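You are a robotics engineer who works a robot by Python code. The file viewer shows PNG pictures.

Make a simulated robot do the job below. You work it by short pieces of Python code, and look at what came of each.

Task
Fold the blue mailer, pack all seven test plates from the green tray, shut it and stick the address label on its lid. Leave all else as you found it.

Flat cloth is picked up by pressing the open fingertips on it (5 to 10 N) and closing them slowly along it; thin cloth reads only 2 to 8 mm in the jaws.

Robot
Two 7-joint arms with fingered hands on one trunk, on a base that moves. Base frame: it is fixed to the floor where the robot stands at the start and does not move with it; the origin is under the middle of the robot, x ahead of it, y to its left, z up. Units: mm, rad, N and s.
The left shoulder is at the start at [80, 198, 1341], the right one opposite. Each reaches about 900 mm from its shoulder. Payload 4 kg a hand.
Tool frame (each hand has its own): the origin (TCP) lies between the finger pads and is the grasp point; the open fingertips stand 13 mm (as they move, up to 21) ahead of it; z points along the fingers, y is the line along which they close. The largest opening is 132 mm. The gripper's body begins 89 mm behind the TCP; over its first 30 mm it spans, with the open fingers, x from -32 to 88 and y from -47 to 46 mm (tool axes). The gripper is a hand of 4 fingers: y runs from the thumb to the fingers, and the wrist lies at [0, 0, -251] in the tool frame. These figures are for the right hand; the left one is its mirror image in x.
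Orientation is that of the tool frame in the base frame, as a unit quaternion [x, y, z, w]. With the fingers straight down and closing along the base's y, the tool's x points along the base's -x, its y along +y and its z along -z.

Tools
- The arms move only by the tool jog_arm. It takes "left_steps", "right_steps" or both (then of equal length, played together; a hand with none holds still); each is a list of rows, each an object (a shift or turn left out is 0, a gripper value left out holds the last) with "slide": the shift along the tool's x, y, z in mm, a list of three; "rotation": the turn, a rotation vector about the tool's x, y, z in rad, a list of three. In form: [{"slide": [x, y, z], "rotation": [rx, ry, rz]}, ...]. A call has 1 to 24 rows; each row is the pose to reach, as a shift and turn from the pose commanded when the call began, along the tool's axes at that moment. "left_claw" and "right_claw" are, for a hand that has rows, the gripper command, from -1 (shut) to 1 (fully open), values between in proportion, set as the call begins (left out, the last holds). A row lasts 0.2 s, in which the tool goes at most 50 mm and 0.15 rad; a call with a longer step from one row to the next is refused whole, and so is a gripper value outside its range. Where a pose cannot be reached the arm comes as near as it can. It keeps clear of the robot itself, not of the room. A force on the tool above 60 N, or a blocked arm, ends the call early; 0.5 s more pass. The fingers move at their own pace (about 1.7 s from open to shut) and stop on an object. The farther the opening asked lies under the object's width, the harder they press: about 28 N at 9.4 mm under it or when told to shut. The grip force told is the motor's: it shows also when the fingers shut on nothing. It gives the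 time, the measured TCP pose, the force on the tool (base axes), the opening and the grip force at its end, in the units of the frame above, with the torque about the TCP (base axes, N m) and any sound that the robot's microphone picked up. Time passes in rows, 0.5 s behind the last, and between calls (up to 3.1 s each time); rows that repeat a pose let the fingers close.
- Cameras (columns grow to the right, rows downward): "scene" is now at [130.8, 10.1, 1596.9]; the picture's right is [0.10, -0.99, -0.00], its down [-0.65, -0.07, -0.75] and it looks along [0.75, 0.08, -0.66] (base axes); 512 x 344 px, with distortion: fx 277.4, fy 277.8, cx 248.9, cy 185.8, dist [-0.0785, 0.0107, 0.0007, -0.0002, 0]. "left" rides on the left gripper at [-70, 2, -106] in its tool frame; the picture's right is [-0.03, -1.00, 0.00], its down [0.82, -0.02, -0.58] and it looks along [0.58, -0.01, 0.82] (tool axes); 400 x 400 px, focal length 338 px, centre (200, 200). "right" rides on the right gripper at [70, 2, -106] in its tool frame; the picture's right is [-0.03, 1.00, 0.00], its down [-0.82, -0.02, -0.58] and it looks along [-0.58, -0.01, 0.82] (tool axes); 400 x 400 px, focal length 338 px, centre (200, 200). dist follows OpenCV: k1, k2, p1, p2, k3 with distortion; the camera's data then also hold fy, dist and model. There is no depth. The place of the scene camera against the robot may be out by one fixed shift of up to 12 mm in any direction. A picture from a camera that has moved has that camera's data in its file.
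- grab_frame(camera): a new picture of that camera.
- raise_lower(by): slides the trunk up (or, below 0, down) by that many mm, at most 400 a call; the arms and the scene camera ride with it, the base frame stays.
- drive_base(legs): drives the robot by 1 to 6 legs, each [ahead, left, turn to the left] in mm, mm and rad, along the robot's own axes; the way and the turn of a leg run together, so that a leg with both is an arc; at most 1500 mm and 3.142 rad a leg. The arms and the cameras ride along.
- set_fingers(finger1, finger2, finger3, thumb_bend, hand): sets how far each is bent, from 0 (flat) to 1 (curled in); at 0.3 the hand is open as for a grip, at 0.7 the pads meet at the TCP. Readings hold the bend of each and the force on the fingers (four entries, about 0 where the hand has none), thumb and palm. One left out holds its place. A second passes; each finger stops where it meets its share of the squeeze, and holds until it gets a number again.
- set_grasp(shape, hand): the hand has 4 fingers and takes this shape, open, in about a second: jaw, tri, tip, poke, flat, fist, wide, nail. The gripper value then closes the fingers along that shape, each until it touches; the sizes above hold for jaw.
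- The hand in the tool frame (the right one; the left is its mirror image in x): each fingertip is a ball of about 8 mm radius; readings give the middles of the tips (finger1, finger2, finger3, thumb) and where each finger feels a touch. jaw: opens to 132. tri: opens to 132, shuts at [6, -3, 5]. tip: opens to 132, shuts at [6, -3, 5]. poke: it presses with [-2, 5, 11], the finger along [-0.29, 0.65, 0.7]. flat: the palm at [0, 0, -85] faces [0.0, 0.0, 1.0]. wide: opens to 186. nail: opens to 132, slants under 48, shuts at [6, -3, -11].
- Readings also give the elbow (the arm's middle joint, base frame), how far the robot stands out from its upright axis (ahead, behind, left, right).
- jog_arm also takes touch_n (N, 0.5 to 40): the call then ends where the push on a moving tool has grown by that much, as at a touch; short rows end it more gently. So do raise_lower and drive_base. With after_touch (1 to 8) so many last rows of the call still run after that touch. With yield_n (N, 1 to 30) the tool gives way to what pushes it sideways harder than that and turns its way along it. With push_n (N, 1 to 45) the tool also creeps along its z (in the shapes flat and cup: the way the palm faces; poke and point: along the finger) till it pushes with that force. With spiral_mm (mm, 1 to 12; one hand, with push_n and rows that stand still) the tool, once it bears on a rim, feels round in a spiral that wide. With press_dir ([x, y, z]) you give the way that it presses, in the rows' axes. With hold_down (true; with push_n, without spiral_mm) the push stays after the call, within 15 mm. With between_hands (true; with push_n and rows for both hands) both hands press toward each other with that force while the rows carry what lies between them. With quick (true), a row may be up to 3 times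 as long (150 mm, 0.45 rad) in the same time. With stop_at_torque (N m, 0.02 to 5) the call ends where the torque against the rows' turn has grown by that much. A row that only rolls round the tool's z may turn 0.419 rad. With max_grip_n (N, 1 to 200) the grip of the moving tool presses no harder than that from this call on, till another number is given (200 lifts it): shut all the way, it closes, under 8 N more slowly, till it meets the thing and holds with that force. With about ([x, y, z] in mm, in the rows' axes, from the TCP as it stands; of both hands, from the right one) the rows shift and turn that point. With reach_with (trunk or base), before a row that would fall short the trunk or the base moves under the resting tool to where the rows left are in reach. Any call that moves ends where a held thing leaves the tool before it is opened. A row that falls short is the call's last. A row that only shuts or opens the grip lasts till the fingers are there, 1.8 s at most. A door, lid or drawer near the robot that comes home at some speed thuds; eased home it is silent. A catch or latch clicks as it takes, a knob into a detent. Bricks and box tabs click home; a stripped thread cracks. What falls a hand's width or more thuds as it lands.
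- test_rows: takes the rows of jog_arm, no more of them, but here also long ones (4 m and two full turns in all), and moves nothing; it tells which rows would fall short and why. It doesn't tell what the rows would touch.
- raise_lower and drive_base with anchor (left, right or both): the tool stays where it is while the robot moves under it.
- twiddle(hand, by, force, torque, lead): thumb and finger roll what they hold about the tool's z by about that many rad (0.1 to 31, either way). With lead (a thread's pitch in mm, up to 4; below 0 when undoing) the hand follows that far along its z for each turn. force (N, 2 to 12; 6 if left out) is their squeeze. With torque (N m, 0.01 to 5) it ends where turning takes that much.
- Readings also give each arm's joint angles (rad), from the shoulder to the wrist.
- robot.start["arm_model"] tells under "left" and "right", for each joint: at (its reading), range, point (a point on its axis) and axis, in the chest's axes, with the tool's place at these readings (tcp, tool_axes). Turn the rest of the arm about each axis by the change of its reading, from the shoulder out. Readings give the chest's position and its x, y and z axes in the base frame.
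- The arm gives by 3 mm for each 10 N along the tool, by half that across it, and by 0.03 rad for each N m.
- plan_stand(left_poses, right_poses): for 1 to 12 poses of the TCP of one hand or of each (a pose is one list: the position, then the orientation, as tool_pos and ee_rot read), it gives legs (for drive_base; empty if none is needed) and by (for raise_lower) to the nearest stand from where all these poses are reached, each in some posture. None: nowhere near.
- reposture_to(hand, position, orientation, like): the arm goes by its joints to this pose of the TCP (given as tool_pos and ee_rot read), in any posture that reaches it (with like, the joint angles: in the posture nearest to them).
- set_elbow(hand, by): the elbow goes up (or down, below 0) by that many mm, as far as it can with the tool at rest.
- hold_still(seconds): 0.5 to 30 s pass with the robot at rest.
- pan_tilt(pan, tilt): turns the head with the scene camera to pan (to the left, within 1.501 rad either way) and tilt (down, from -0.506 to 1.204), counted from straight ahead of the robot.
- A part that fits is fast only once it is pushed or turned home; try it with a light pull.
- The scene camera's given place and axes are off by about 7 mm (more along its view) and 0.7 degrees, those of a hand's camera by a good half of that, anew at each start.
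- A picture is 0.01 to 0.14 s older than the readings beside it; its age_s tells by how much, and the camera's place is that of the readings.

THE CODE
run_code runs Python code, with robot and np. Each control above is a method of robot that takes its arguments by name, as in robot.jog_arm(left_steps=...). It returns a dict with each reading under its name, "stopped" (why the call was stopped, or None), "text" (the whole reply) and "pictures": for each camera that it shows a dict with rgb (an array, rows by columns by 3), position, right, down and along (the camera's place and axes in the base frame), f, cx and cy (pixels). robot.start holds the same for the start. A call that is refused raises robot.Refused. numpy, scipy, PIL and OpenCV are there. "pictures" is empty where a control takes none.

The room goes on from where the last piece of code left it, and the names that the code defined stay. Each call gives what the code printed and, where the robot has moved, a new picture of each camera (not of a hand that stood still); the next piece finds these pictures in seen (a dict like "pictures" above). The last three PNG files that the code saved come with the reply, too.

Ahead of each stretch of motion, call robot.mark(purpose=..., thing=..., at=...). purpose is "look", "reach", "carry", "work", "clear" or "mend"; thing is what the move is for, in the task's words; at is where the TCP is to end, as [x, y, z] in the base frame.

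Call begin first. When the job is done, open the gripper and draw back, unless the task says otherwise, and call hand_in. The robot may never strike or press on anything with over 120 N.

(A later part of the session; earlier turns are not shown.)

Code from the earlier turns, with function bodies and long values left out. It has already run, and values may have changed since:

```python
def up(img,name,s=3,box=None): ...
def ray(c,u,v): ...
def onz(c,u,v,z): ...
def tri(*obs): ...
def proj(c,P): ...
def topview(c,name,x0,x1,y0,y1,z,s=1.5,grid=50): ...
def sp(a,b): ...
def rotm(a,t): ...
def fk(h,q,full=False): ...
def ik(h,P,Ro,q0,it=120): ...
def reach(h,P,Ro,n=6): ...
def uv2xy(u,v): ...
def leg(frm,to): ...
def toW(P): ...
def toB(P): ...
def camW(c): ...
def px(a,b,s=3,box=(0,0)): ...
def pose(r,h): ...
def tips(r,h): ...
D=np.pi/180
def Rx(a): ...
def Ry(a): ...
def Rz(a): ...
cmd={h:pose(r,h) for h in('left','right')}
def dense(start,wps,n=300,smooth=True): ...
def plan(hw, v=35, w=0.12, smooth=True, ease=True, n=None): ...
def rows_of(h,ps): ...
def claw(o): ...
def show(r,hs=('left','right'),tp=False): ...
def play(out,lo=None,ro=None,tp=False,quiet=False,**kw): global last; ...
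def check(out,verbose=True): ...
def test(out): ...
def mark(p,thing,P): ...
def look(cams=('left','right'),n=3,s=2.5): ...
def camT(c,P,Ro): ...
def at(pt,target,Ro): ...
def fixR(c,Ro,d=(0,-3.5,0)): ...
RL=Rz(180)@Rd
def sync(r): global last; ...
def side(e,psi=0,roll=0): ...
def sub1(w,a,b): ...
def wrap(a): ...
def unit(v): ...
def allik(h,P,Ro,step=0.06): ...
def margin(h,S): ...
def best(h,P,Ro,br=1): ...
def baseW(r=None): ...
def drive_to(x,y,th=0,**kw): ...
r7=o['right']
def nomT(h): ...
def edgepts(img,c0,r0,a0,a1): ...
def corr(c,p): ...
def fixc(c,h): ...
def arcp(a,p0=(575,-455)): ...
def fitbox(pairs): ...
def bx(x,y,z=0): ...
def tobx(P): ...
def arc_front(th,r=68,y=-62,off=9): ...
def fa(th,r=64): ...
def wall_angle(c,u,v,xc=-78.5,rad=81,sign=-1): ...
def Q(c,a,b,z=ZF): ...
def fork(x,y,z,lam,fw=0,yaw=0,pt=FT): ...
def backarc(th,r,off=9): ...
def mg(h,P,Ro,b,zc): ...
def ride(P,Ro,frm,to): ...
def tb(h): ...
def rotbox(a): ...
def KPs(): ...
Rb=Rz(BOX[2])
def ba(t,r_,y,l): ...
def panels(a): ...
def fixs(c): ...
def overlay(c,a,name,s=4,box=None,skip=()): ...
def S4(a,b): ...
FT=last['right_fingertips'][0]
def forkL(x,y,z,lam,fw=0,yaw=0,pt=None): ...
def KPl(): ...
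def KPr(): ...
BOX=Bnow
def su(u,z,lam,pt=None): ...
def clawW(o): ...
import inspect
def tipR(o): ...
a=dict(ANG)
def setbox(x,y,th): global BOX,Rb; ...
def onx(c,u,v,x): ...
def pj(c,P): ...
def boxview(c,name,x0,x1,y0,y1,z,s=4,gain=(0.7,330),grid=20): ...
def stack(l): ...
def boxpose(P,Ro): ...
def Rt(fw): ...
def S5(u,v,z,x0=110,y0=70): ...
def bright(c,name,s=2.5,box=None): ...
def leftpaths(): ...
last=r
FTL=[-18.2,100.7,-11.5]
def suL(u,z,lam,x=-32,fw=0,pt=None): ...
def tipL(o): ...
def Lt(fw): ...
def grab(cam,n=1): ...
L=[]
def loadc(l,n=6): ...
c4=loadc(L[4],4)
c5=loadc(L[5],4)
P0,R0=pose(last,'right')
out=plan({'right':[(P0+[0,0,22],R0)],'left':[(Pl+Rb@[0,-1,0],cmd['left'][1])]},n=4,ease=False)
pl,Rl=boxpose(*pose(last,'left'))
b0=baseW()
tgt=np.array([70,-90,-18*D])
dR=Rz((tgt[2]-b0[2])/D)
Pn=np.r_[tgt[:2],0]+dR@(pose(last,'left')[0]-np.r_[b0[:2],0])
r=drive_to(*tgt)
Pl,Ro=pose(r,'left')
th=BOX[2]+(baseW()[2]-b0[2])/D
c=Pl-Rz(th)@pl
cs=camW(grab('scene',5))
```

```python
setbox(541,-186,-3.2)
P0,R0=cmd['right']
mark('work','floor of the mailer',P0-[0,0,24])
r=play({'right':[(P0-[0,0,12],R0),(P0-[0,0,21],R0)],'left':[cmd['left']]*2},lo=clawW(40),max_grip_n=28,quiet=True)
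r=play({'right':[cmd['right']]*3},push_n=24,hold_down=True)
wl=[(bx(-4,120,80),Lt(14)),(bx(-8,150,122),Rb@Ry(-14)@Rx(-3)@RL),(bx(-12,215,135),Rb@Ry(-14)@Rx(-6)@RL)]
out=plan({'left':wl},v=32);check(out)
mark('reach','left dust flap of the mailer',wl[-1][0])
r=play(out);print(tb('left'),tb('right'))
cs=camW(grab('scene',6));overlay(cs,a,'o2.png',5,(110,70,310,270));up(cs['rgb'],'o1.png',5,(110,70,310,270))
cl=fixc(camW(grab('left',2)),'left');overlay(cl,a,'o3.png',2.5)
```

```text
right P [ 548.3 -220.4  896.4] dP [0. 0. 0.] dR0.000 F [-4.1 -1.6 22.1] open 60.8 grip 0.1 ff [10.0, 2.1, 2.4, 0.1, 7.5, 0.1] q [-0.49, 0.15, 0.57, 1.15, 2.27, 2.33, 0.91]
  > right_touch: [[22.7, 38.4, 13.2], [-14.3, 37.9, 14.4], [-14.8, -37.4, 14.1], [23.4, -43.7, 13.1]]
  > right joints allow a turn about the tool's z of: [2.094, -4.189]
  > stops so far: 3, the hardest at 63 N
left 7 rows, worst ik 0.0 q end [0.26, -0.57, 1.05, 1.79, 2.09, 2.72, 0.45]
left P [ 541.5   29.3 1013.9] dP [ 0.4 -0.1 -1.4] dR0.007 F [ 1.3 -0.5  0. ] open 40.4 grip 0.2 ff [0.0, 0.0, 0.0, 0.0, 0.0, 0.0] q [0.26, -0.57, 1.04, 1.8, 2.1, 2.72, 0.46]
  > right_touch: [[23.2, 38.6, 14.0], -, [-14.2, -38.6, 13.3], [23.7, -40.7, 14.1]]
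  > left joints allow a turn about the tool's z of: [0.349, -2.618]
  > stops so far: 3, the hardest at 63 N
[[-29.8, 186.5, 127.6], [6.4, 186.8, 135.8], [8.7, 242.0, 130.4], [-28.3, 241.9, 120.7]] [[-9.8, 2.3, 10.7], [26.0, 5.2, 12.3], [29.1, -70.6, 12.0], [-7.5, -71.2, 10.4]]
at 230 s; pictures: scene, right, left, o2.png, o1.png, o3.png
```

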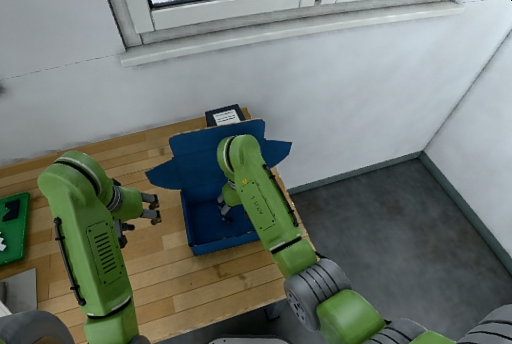

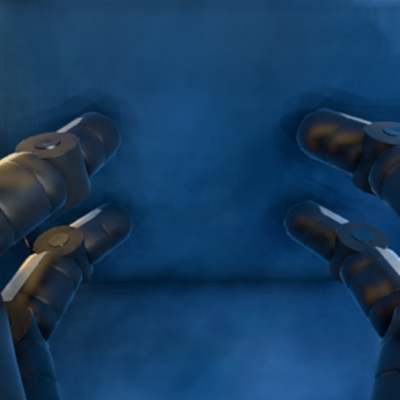

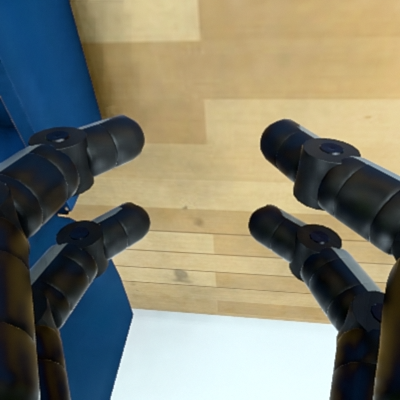

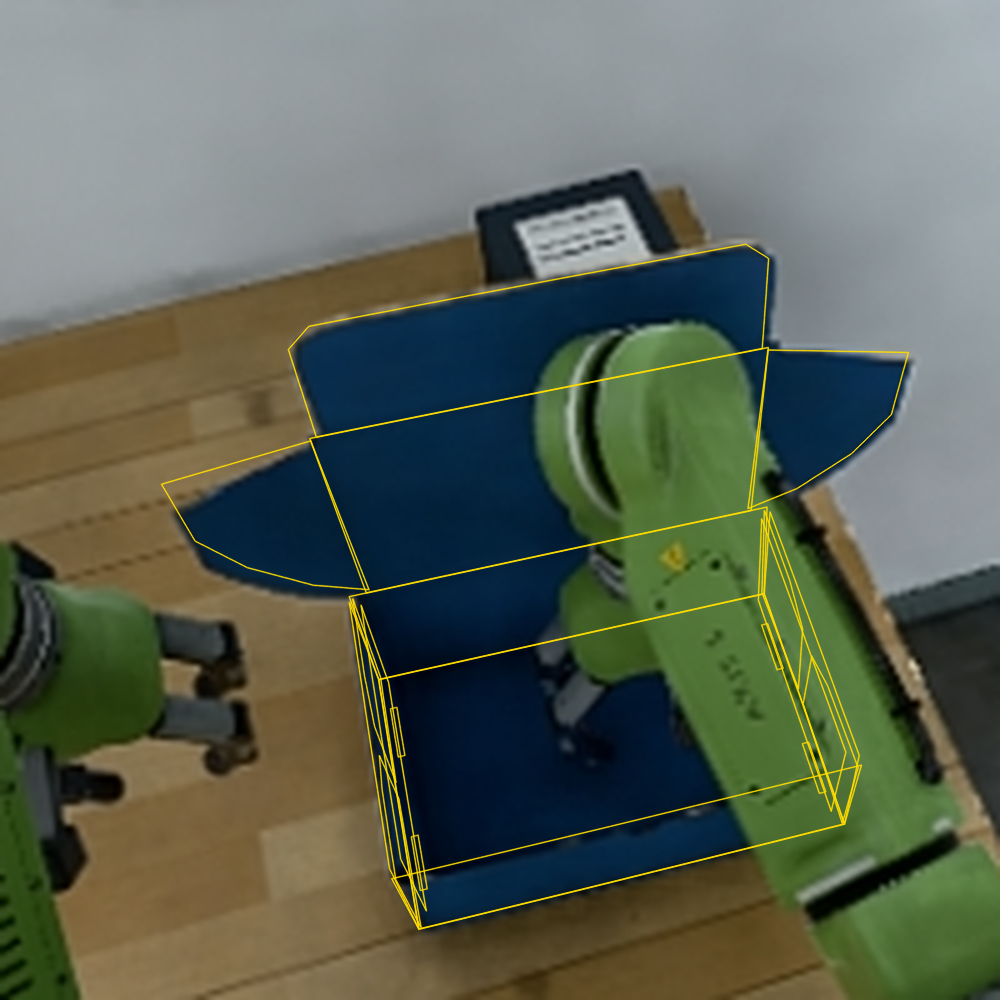

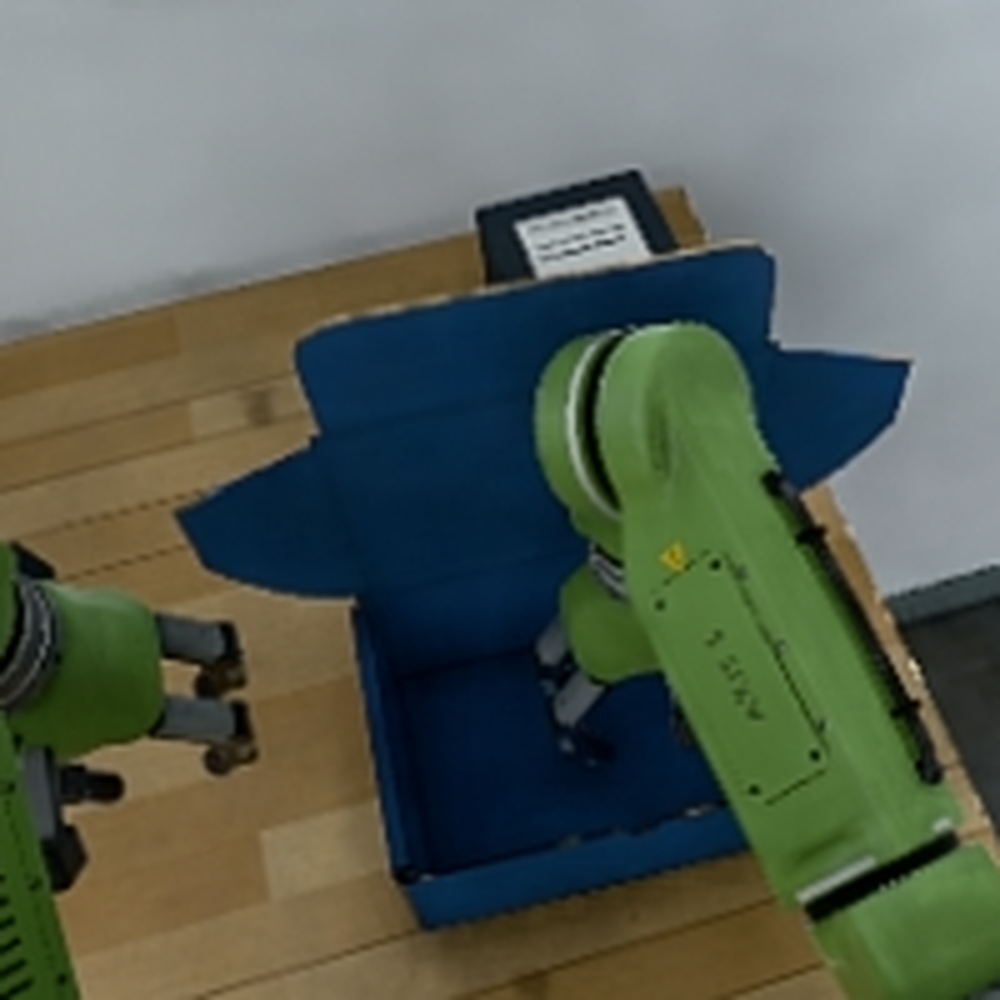

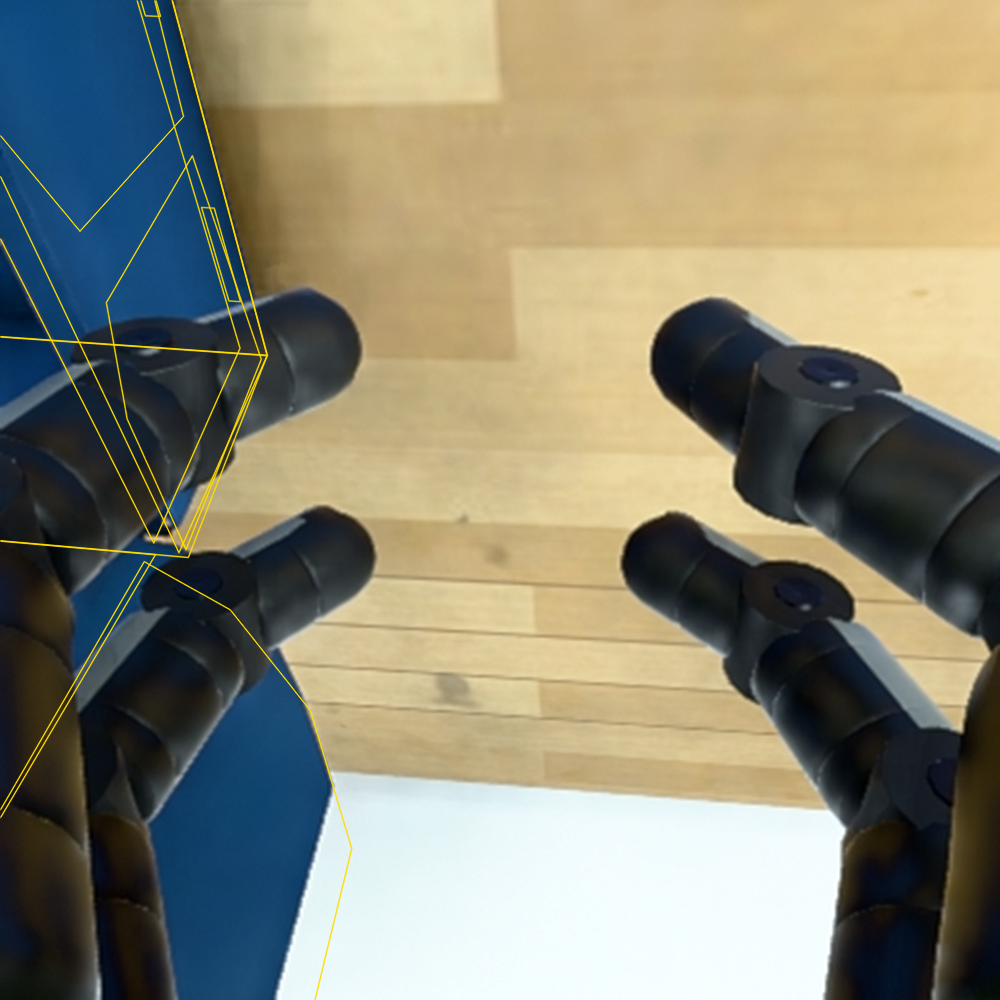

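```python
import inspect
cs=camW(grab('scene',3))
overlay(cs,a,'ov.png',5,(110,70,310,270))
up(cs['rgb'],'scene_.png',2.5)
cl=camW(grab('left',3)); overlay(cl,a,'left_.png',2.5)
print(tb('left'),tb('right'))
print(last['text'])
print(FT,FTL)
```

```text
[[-29.8, 186.5, 127.6], [6.4, 186.8, 135.8], [8.7, 242.0, 130.4], [-28.3, 241.9, 120.7]] [[-9.8, 2.3, 10.7], [26.0, 5.2, 12.3], [29.1, -70.6, 12.0], [-7.5, -71.2, 10.4]]
time: 230.2
left_tool_pos: [847.6, 158.1, 1013.9]
left_ee_rot: [0.756, -0.641, 0.058, 0.121]
left_force: [-0.2, -1.4, 0.0]
left_moment: [-0.02, 0.01, -0.03]
left_opening: 40.4
left_gripper_force: 0.2
left_shape: wide
left_bend: [0.58, 0.58, 0.58, 0.58]
left_finger forces: [0.0, 0.0, 0.0, 0.0, 0.0, 0.0]
left_fingertips: [[-19.2, 28.1, 4.6], [17.9, 27.8, 5.4], [18.9, -27.7, 5.0], [-19.3, -27.7, 5.4]]
left_joint angles: [0.265, -0.569, 1.037, 1.799, 2.1, 2.719, 0.456]
left_elbow: [814.4, 473.0, 1091.1]
right_tool_pos: [606.6, 93.5, 896.9]
right_ee_rot: [0.627, 0.779, -0.005, 0.01]
right_force: [-1.6, 4.5, 23.7]
right_still pressing with: 24
right_moment: [0.35, -0.09, 0.22]
right_opening: 58.7
right_gripper_force: 0.1
right_shape: wide
right_bend: [0.52, 0.52, 0.52, 0.52]
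right_finger forces: [14.4, 0.0, 7.1, 0.1, 2.2, 0.0]
right_fingertips: [[18.1, 36.6, 5.7], [-17.8, 38.2, 4.9], [-18.0, -37.7, 4.8], [18.7, -36.9, 5.6]]
right_touch: [[23.2, 38.6, 14.0], -, [-14.2, -38.6, 13.3], [23.7, -40.7, 14.1]]
right_joint angles: [-0.492, 0.148, 0.571, 1.147, 2.278, 2.335, 0.902]
right_elbow: [483.9, 373.5, 1092.4]
left joints allow a turn about the tool's z of: [0.349, -2.618]
trunk travel left (down, up): [-772.0, 68.0]
robot x, y, heading: [623.0, 586.0, -1.654]
stands out: [542.0, 275.0, 330.0, 289.0]
chest position: [623.6, 589.6, 1363.1]
chest axes: [[-0.0828, -0.9966, 0.0011], [0.9966, -0.0828, -0.0003], [0.0003, 0.001, 1.0]]
head pan, tilt: [0.0, 0.979]
stops so far: 3, the hardest at 63 N
[18.2, 100.7, -11.5] [-18.2, 100.7, -11.5]
at 230 s; pictures: ov.png, scene_.png, left_.png
```

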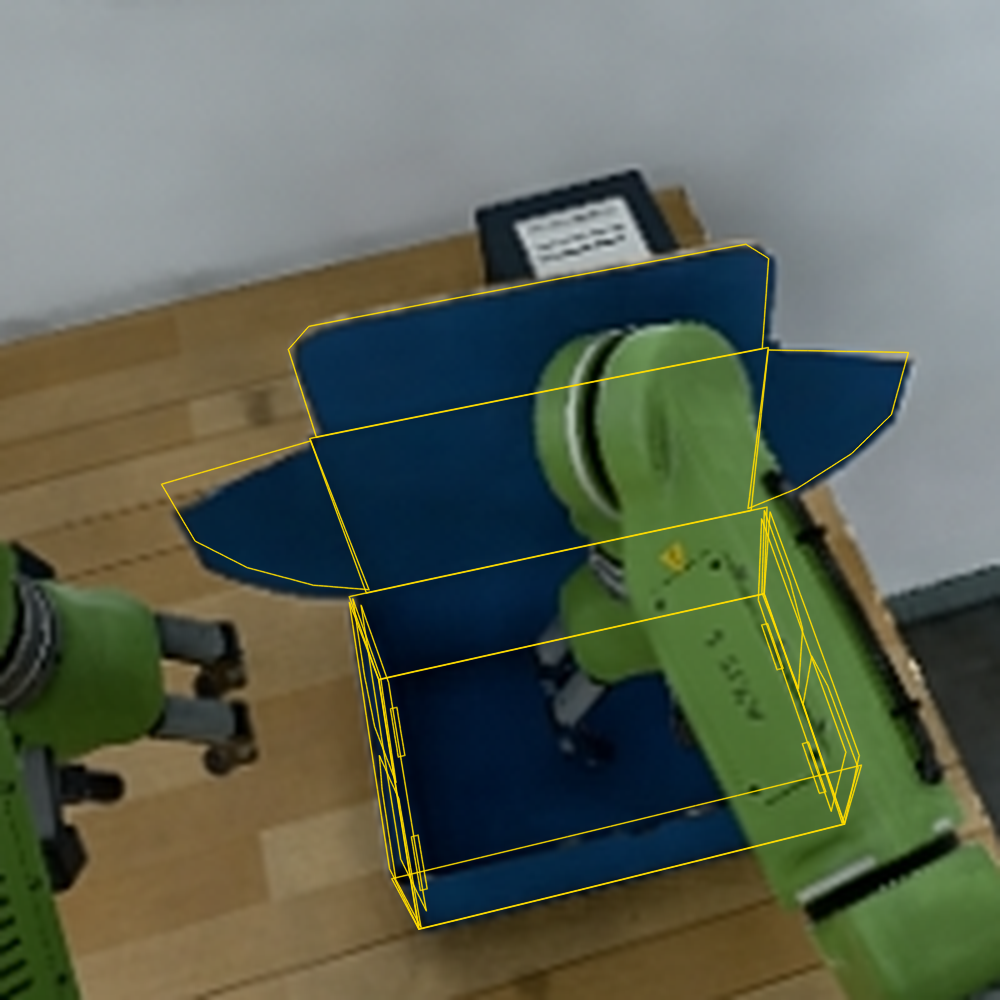

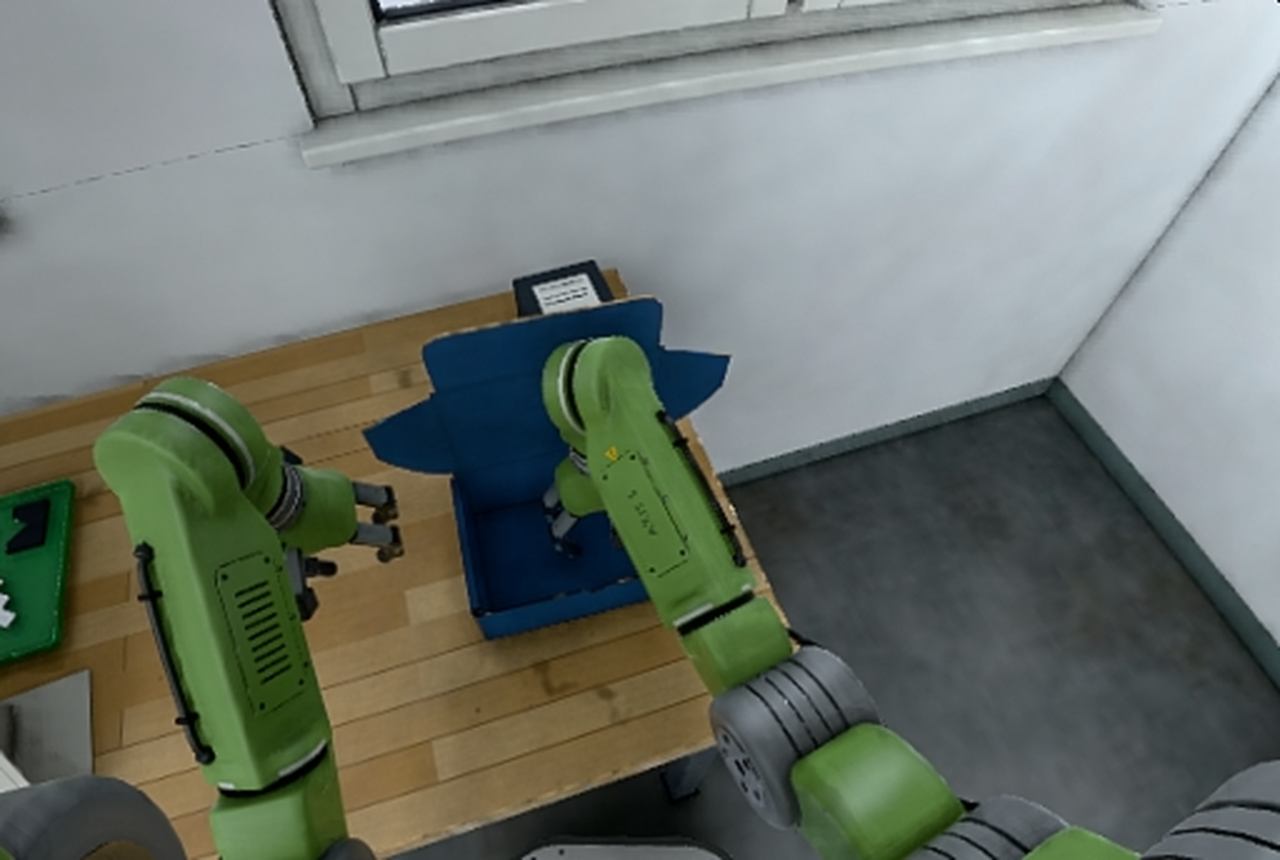

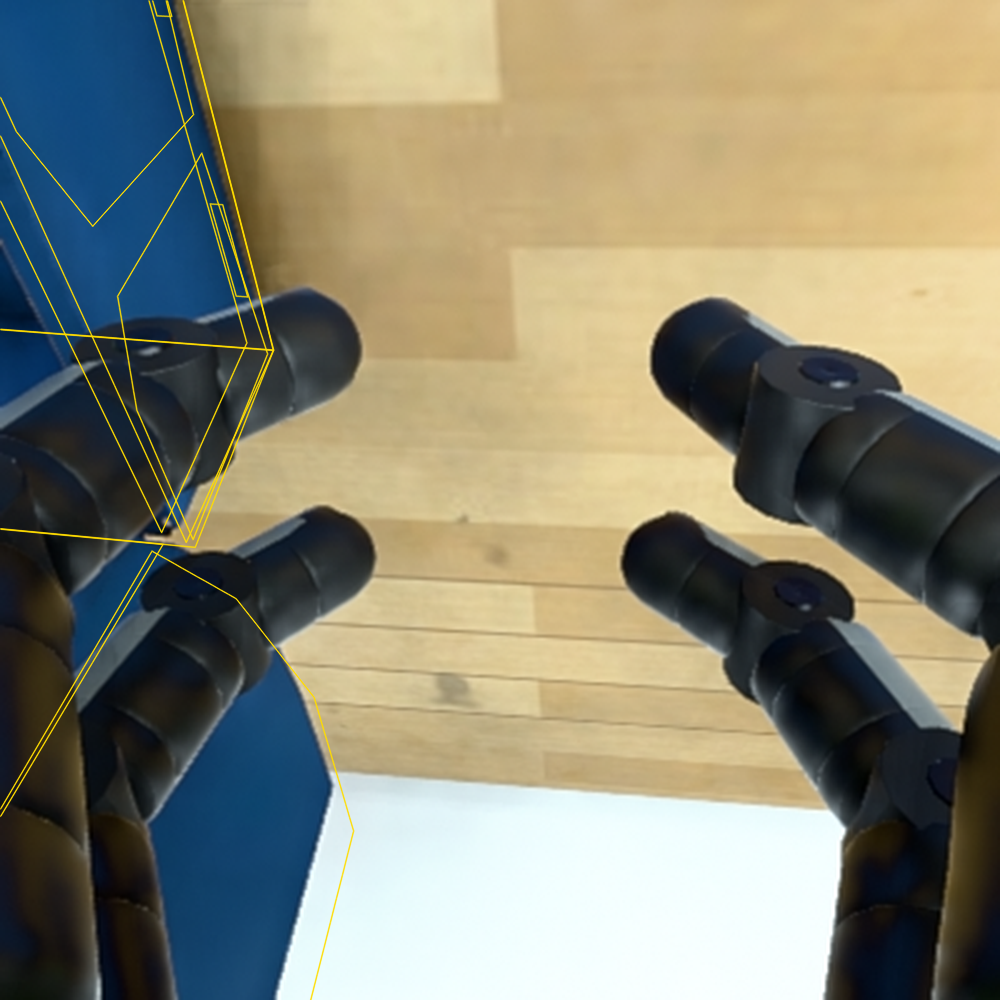

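```python
for d in (-8,0,8,16):
    aa=dict(a);aa['dustL']=d
    P=panels(aa)['dustL']
    Pw=np.array([bx(*q) for q in P])
    print(d,((proj(cs,Pw)-[110,70]+0.5)*5).round().tolist())
    print('   ',((proj(fixc(cl,'left'),Pw)+0.5)*2.5).round().tolist())
aa=dict(a);aa['dustL']=5
overlay(cs,aa,'ov.png',10,(130,140,210,210))
overlay(fixc(cl,'left'),aa,'left_.png',2.5)
print(panels(a)['dustL'].round(1), panels(a)['lid'].round(1))
```

```text
-8 [[368.0, 589.0], [313.0, 585.0], [247.0, 567.0], [195.0, 541.0], [161.0, 484.0], [310.0, 440.0]]
    [[144.0, 561.0], [230.0, 609.0], [310.0, 710.0], [351.0, 848.0], [276.0, 1157.0], [-275.0, 1283.0]]
0 [[368.0, 589.0], [313.0, 591.0], [247.0, 580.0], [195.0, 559.0], [161.0, 503.0], [310.0, 440.0]]
    [[144.0, 561.0], [228.0, 600.0], [308.0, 692.0], [349.0, 826.0], [270.0, 1144.0], [-275.0, 1283.0]]
8 [[368.0, 589.0], [315.0, 597.0], [250.0, 593.0], [199.0, 576.0], [165.0, 521.0], [310.0, 440.0]]
    [[144.0, 561.0], [224.0, 590.0], [301.0, 672.0], [340.0, 800.0], [254.0, 1128.0], [-275.0, 1283.0]]
16 [[368.0, 589.0], [317.0, 603.0], [255.0, 606.0], [205.0, 593.0], [171.0, 539.0], [310.0, 440.0]]
    [[144.0, 561.0], [218.0, 580.0], [289.0, 650.0], [324.0, 773.0], [227.0, 1109.0], [-275.0, 1283.0]]
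[[ 84.8 108.   85.3]
 [ 87.3 135.7  96.7]
 [ 88.2 164.4 123. ]
 [ 86.8 182.3 155. ]
 [ 80.1 182.3 209.6]
 [ 66.7 108.  233.2]] [[  85.2 -110.    82.3]
 [  66.4 -108.   235.2]
 [  66.4  108.   235.2]
 [  85.2  110.    82.3]]
at 230 s; pictures: ov.png, left_.png
```

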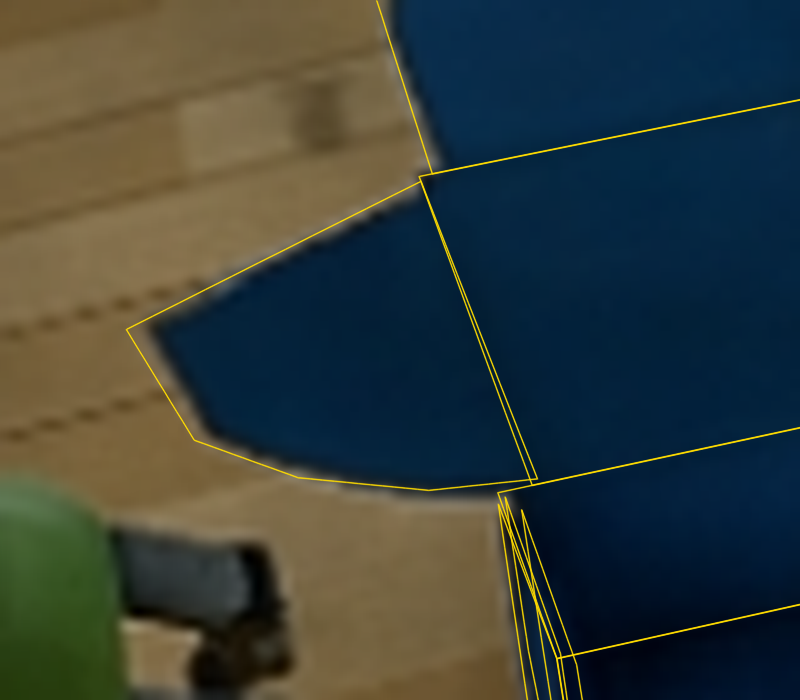

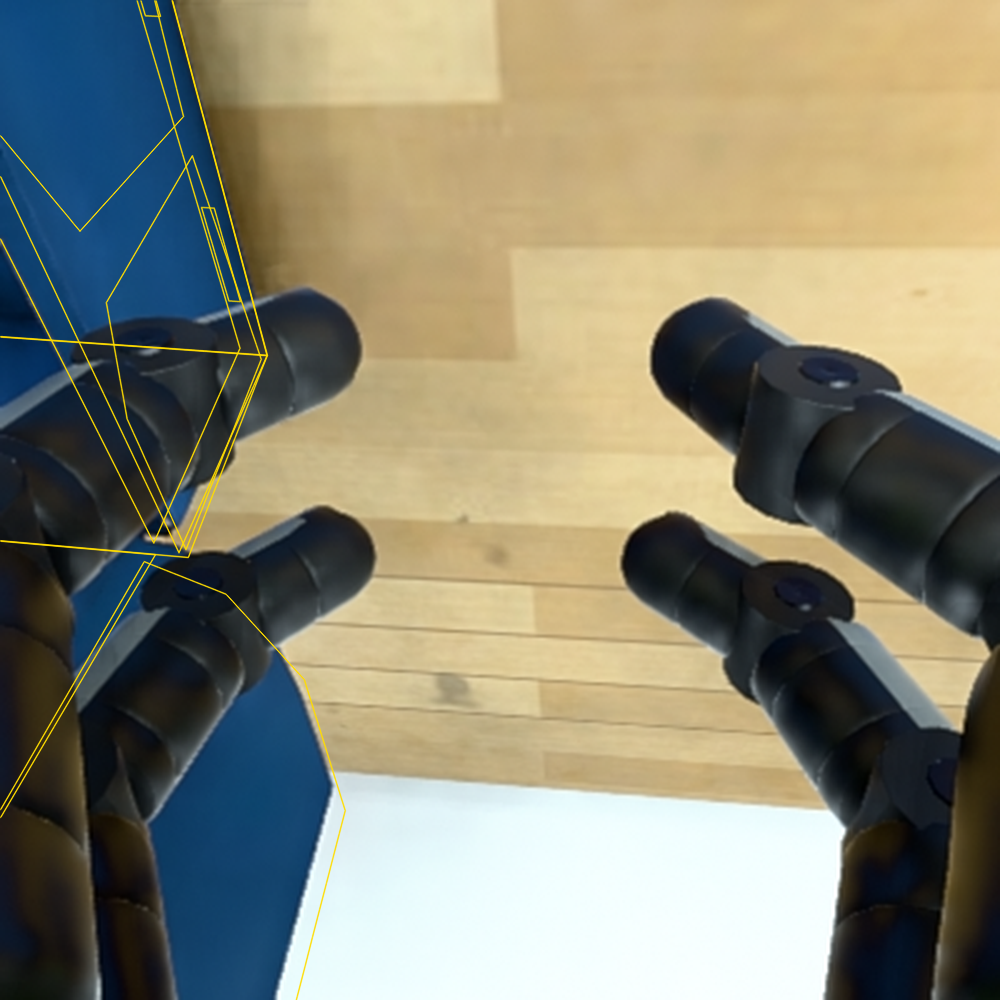

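```python
a['dustL']=5
def crease(h,s=1):
    P=panels(a)['lid'];o=P[3] if s>0 else P[0];e=(P[2]-P[3])/np.linalg.norm(P[2]-P[3])
    q=o+e*h;q[1]=107*s;return q
c0=crease(90);print(c0)
def dl(dx,dy,dz=0,lam=10,fw=7): return forkL(c0[0]+dx,c0[1]+dy,c0[2]+dz,lam,fw)
W1=[dl(-45,100,-12,8,12),dl(5,100,0,10,8),dl(20,88),dl(18,58)]
def tipsOf(P,Ro,h='left'):
    return [tobx(P+Ro@np.array(t)).round(0).tolist() for t in([-18.2,100.7,-11.5],[18.2,100.7,-11.5],[-18.2,-100.7,-11.5],[18.2,-100.7,-11.5],[-88,47,-89],[-88,-47,-89],[0,0,-251])]
for w_ in W1: print(tobx(w_[0]).round(0),tipsOf(*w_))
out=plan({'left':W1},v=25);check(out);test(out)
W2=[dl(-15,56),dl(-42,38),dl(-42,18),dl(-30,8),dl(-25,-16)]
for w_ in W2: print(tobx(w_[0]).round(0),tipsOf(*w_))
out2=plan({'left':W1+W2},v=25);check(out2);t=test(out2)
```

```text
[ 74.2 107.  171.6]
[ 52. 305. 139.] [[29.0, 207.0, 160.0], [65.0, 207.0, 167.0], [35.0, 406.0, 132.0], [71.0, 406.0, 140.0], [-53.0, 271.0, 213.0], [-51.0, 364.0, 200.0], [1.0, 340.0, 382.0]]
[101. 304. 146.] [[79.0, 207.0, 172.0], [115.0, 207.0, 177.0], [84.0, 405.0, 137.0], [120.0, 405.0, 142.0], [1.0, 273.0, 228.0], [3.0, 366.0, 212.0], [67.0, 348.0, 390.0]]
[116. 292. 145.] [[94.0, 195.0, 172.0], [130.0, 195.0, 176.0], [98.0, 393.0, 137.0], [135.0, 393.0, 141.0], [17.0, 261.0, 230.0], [19.0, 354.0, 213.0], [86.0, 336.0, 391.0]]
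[114. 262. 145.] [[92.0, 165.0, 172.0], [128.0, 165.0, 176.0], [96.0, 363.0, 137.0], [133.0, 363.0, 141.0], [15.0, 231.0, 230.0], [17.0, 324.0, 213.0], [84.0, 306.0, 391.0]]
left 10 rows, worst ik 0.0 q end [0.41, -0.0, 1.02, 1.13, 2.14, 2.77, 0.31]
every row is in reach
left fingertips at the last pose, as now bent (base frame): [[885.0, 56.0, 1023.0], [891.0, 21.0, 1027.0], [945.0, 29.0, 1017.0], [939.0, 65.0, 1013.0]]
[ 81. 260. 145.] [[59.0, 163.0, 172.0], [95.0, 163.0, 176.0], [63.0, 361.0, 137.0], [100.0, 361.0, 141.0], [-18.0, 229.0, 230.0], [-16.0, 322.0, 213.0], [51.0, 304.0, 391.0]]
[ 54. 242. 145.] [[32.0, 145.0, 172.0], [68.0, 145.0, 176.0], [36.0, 343.0, 137.0], [73.0, 343.0, 141.0], [-45.0, 211.0, 230.0], [-43.0, 304.0, 213.0], [24.0, 286.0, 391.0]]
[ 54. 222. 145.] [[32.0, 125.0, 172.0], [68.0, 125.0, 176.0], [36.0, 323.0, 137.0], [73.0, 323.0, 141.0], [-45.0, 191.0, 230.0], [-43.0, 284.0, 213.0], [24.0, 266.0, 391.0]]
[ 66. 212. 145.] [[44.0, 115.0, 172.0], [80.0, 115.0, 176.0], [48.0, 313.0, 137.0], [85.0, 313.0, 141.0], [-33.0, 181.0, 230.0], [-31.0, 274.0, 213.0], [36.0, 256.0, 391.0]]
[ 71. 188. 145.] [[49.0, 91.0, 172.0], [85.0, 91.0, 176.0], [53.0, 289.0, 137.0], [90.0, 289.0, 141.0], [-28.0, 157.0, 230.0], [-26.0, 250.0, 213.0], [41.0, 232.0, 391.0]]
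left 15 rows, worst ik 0.1 q end [0.24, -0.21, 1.12, 1.27, 2.07, 2.83, 0.42]
every row is in reach
left fingertips at the last pose, as now bent (base frame): [[804.0, 85.0, 1023.0], [810.0, 50.0, 1027.0], [865.0, 59.0, 1017.0], [859.0, 95.0, 1013.0]]
at 230 s; pictures: scene
```

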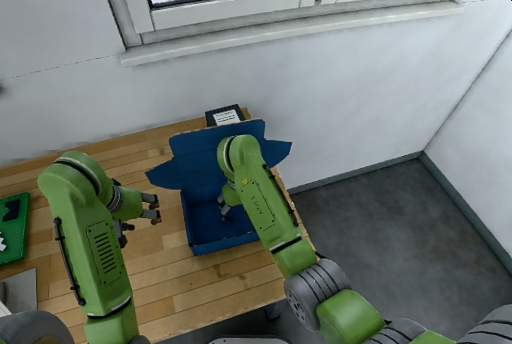

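```python
mark('reach','left dust flap of the blue mailer',W1[-1][0])
out=plan({'left':W1},v=22)
r=play(out,lo=clawW(186),tp=False)
print(tb('left'),tb('right'))
cs=camW(grab('scene',2));overlay(cs,a,'ov.png',5,(110,70,310,270))
cl=camW(grab('left',2)); overlay(fixc(cl,'left'),a,'left_.png',2.5)
```

```text
left P [ 668.4   67.9 1023.4] dP [-0.8 -1.5 -2.1] dR0.006 F [-0.4 -0.2  0.8] open 183.9 grip 0.1 ff [0.0, 0.0, 0.0, 0.1, 0.1, 0.0] q [0.41, -0.01, 1.01, 1.15, 2.13, 2.78, 0.29]
  > right_touch: [[21.9, 37.9, 13.9], -, [-14.2, -37.4, 14.5], [22.5, -43.2, 13.3]]
  > left joints allow a turn about the tool's z of: [3.665, -2.793]
  > stops so far: 3, the hardest at 63 N
[[90.5, 161.9, 169.9], [127.1, 164.3, 174.0], [131.8, 362.7, 140.2], [95.2, 361.6, 137.6]] [[-9.4, 3.0, 11.9], [26.2, 4.6, 12.0], [29.1, -71.3, 11.6], [-6.8, -73.0, 11.0]]
at 233 s; pictures: scene, left, ov.png, left_.png
```

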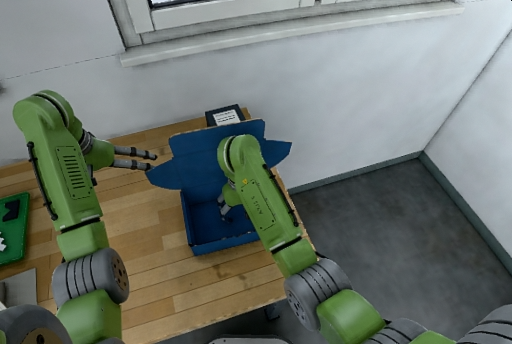

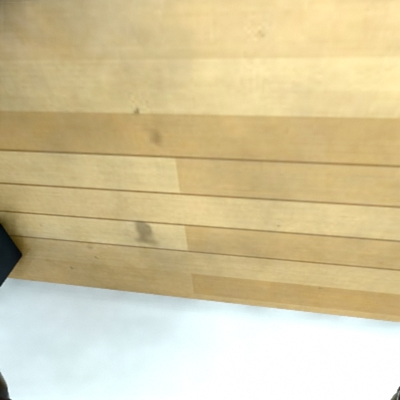

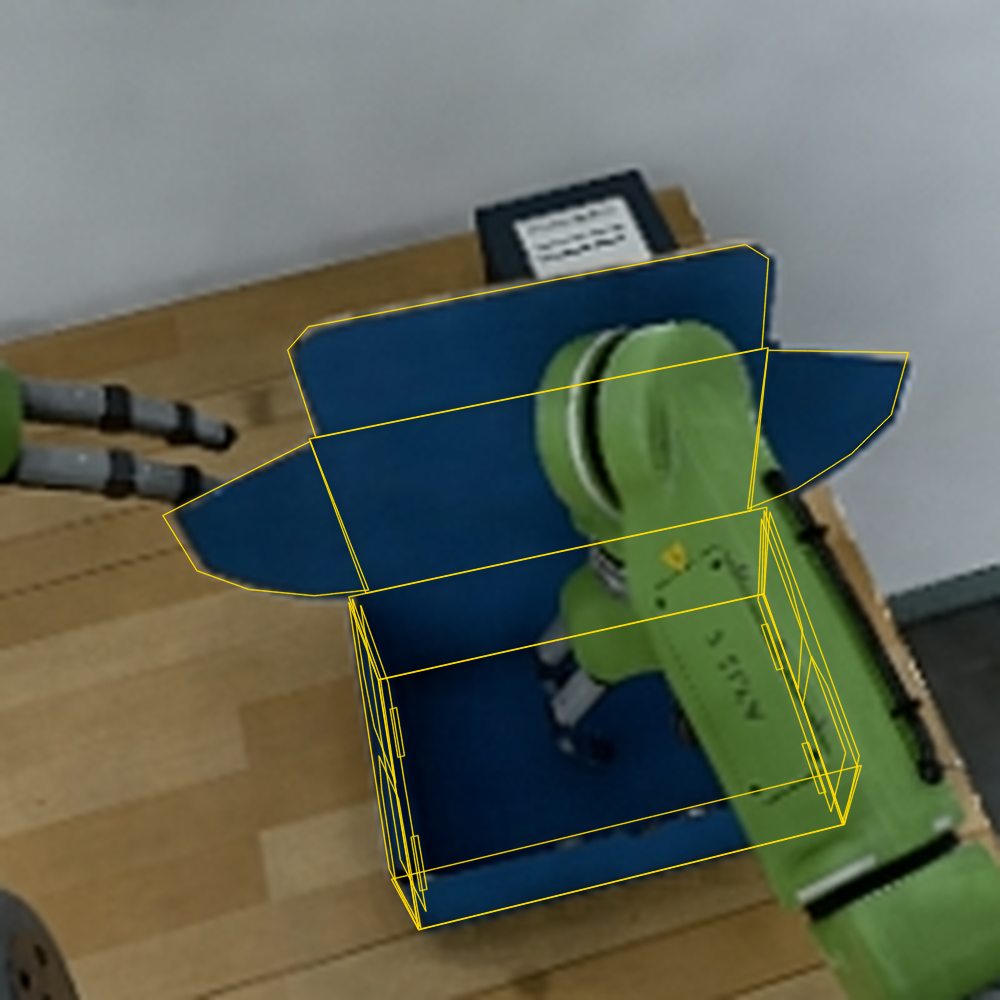

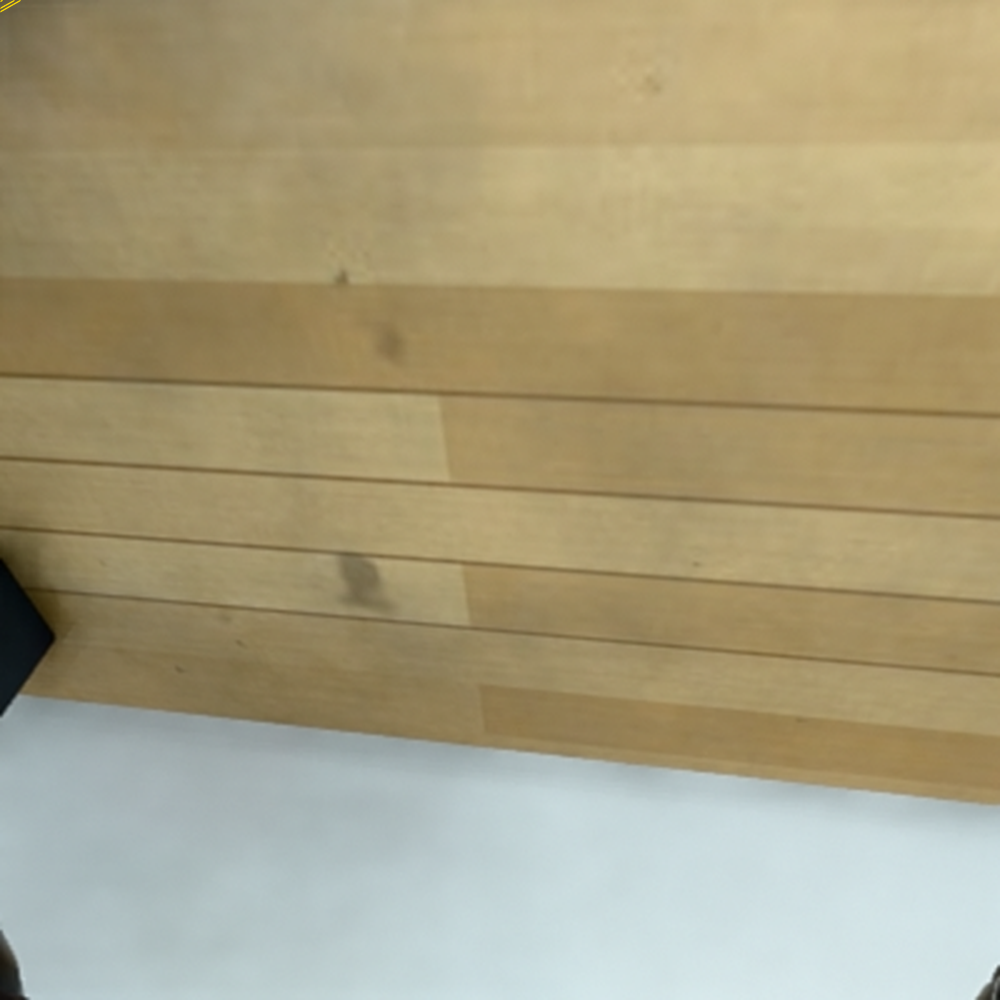

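```python
W2=[dl(-15,56),dl(-42,38),dl(-44,22)]
mark('work','left dust flap of the blue mailer',W2[-1][0])
r=play(plan({'left':W2},v=14))
print(tb('left'),tb('right'),r['right_force'])
a['dustL']=75
cs=camW(grab('scene',2));overlay(cs,a,'ov.png',5,(110,70,310,270))
```

```text
left P [ 605.3   37.1 1025.4] dP [-0.1  0.1 -0.1] dR0.007 F [ 0.5  2.2 -1. ] open 184.0 grip 0.2 ff [2.6, 0.1, 0.1, 0.0, 0.0, 0.1] q [0.34, -0.33, 1.2, 1.31, 2.04, 2.88, 0.27]
  > left_touch: [[-22.9, 110.6, -8.4], -, -, -]
  > right_touch: [[22.0, 37.8, 15.2], -, [-13.8, -39.2, 14.7], [22.8, -42.3, 13.9]]
  > left joints allow a turn about the tool's z of: [3.491, -2.618]
  > stops so far: 3, the hardest at 63 N
[[29.9, 128.4, 171.2], [65.7, 129.9, 175.9], [70.6, 328.4, 142.4], [34.1, 327.3, 139.8]] [[-8.9, 4.5, 10.1], [27.4, 5.9, 12.7], [30.0, -71.8, 11.0], [-7.1, -71.6, 9.8]] [-3.8, 2.6, 25.1]
at 235 s; pictures: scene, left, ov.png
```

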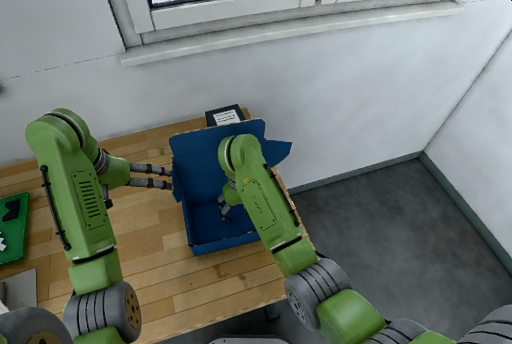

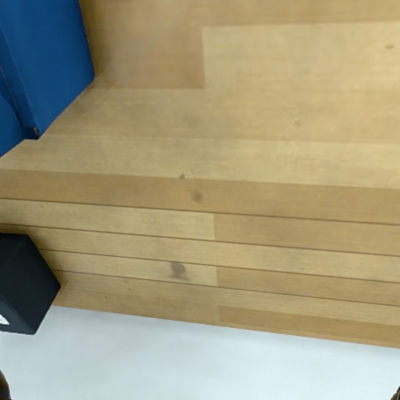

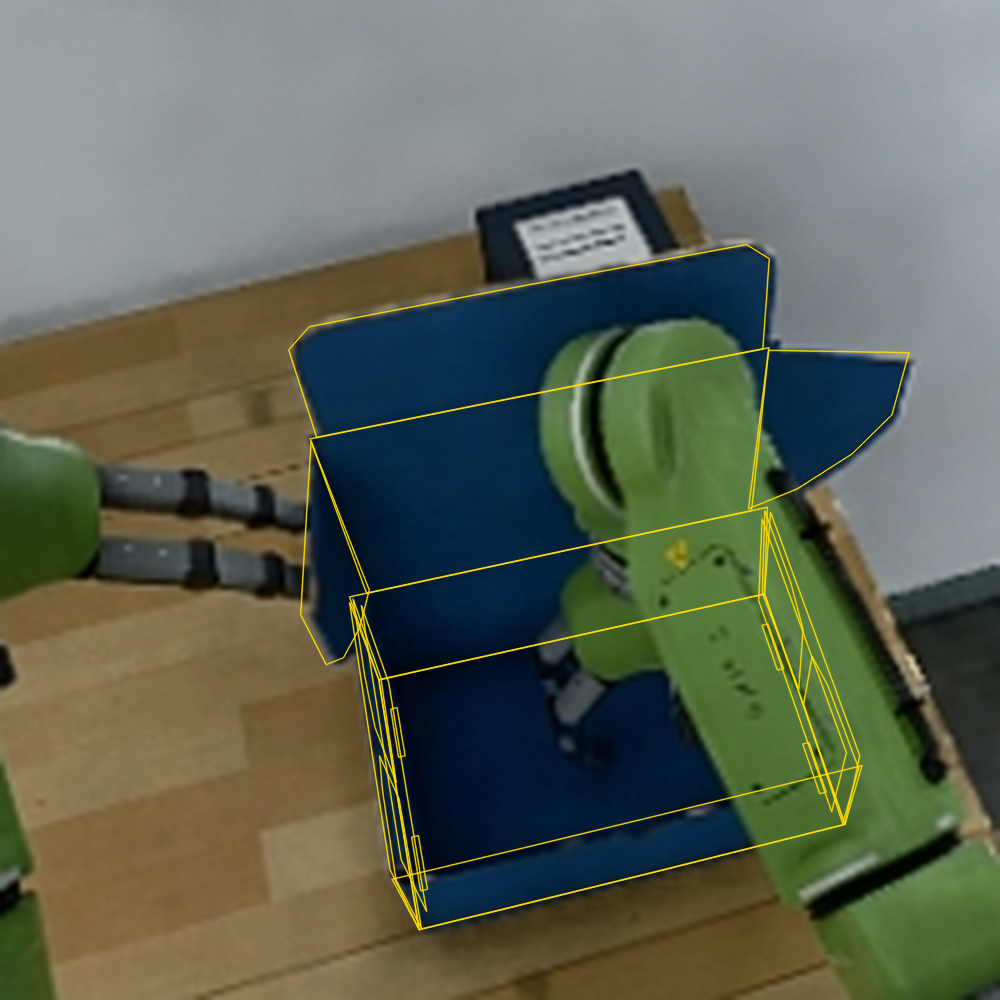

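```python
W3=[dl(-30,13),dl(-23.5,4),dl(-23.5,-16)]
mark('work','left dust flap of the blue mailer',W3[-1][0])
r=play(plan({'left':W3},v=10))
print(tb('left'),tb('right'),r['right_force'])
a['dustL']=140
cs=camW(grab('scene',2));overlay(cs,a,'ov.png',5,(110,70,310,270))
```

```text
left P [ 625.8    1.1 1024.3] dP [ 2.2  3.3 -1.2] dR0.010 F [ 2.6 12.7  0.3] open 184.0 grip 0.1 ff [2.8, 11.6, 0.0, 0.0, 0.0, 0.0] q [0.25, -0.2, 1.08, 1.32, 2.04, 2.86, 0.39]
  > left_touch: [[-14.3, 108.5, -7.8], [14.1, 104.7, -4.0], -, -]
  > right_touch: [[23.3, 36.1, 14.3], -, [-14.6, -39.4, 13.8], [23.1, -42.0, 12.5]]
  > left joints allow a turn about the tool's z of: [3.665, -2.618]
  > stops so far: 3, the hardest at 63 N
[[52.5, 95.0, 171.4], [89.3, 97.8, 170.6], [92.2, 293.8, 140.5], [55.6, 292.3, 137.8]] [[-4.4, 0.5, 9.9], [30.7, 4.4, 11.4], [33.0, -73.4, 11.1], [-4.1, -72.2, 10.2]] [-7.6, -3.0, 23.5]
at 237 s; pictures: scene, right, left, ov.png
```

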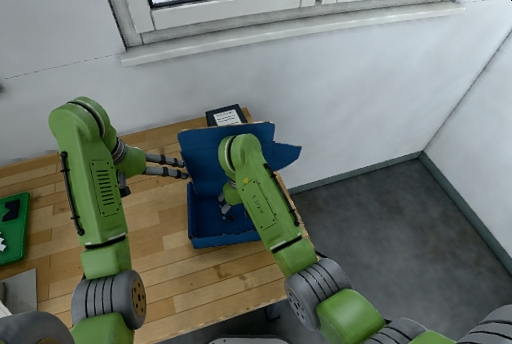

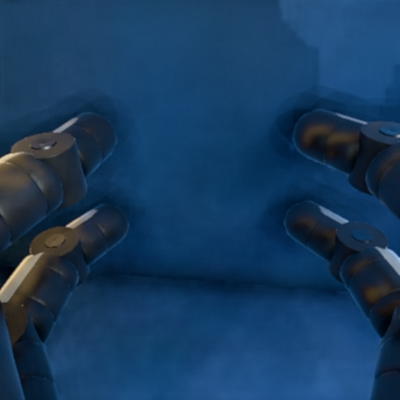

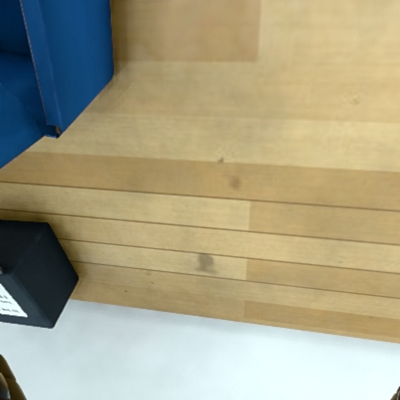

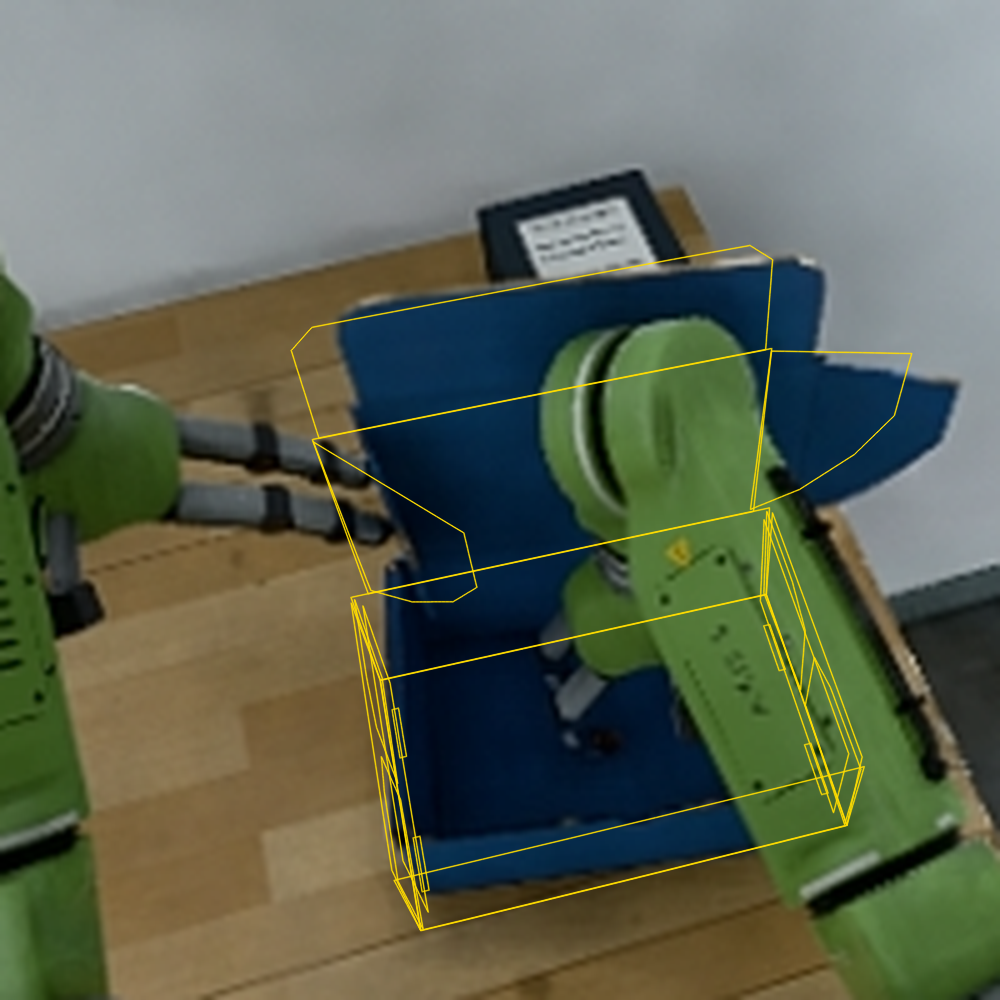

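```python
cs=camW(grab('scene',4));bright(cs,'scene_.png',5,(110,70,310,270))
cl=camW(grab('left',3)); bright(cl,'left_.png',5,(0,0,200,200))
cr=camW(grab('right',3)); overlay(fixc(cr,'right'),a,'right_.png',2.5)
```

```text
at 237 s; pictures: scene_.png, left_.png, right_.png
```

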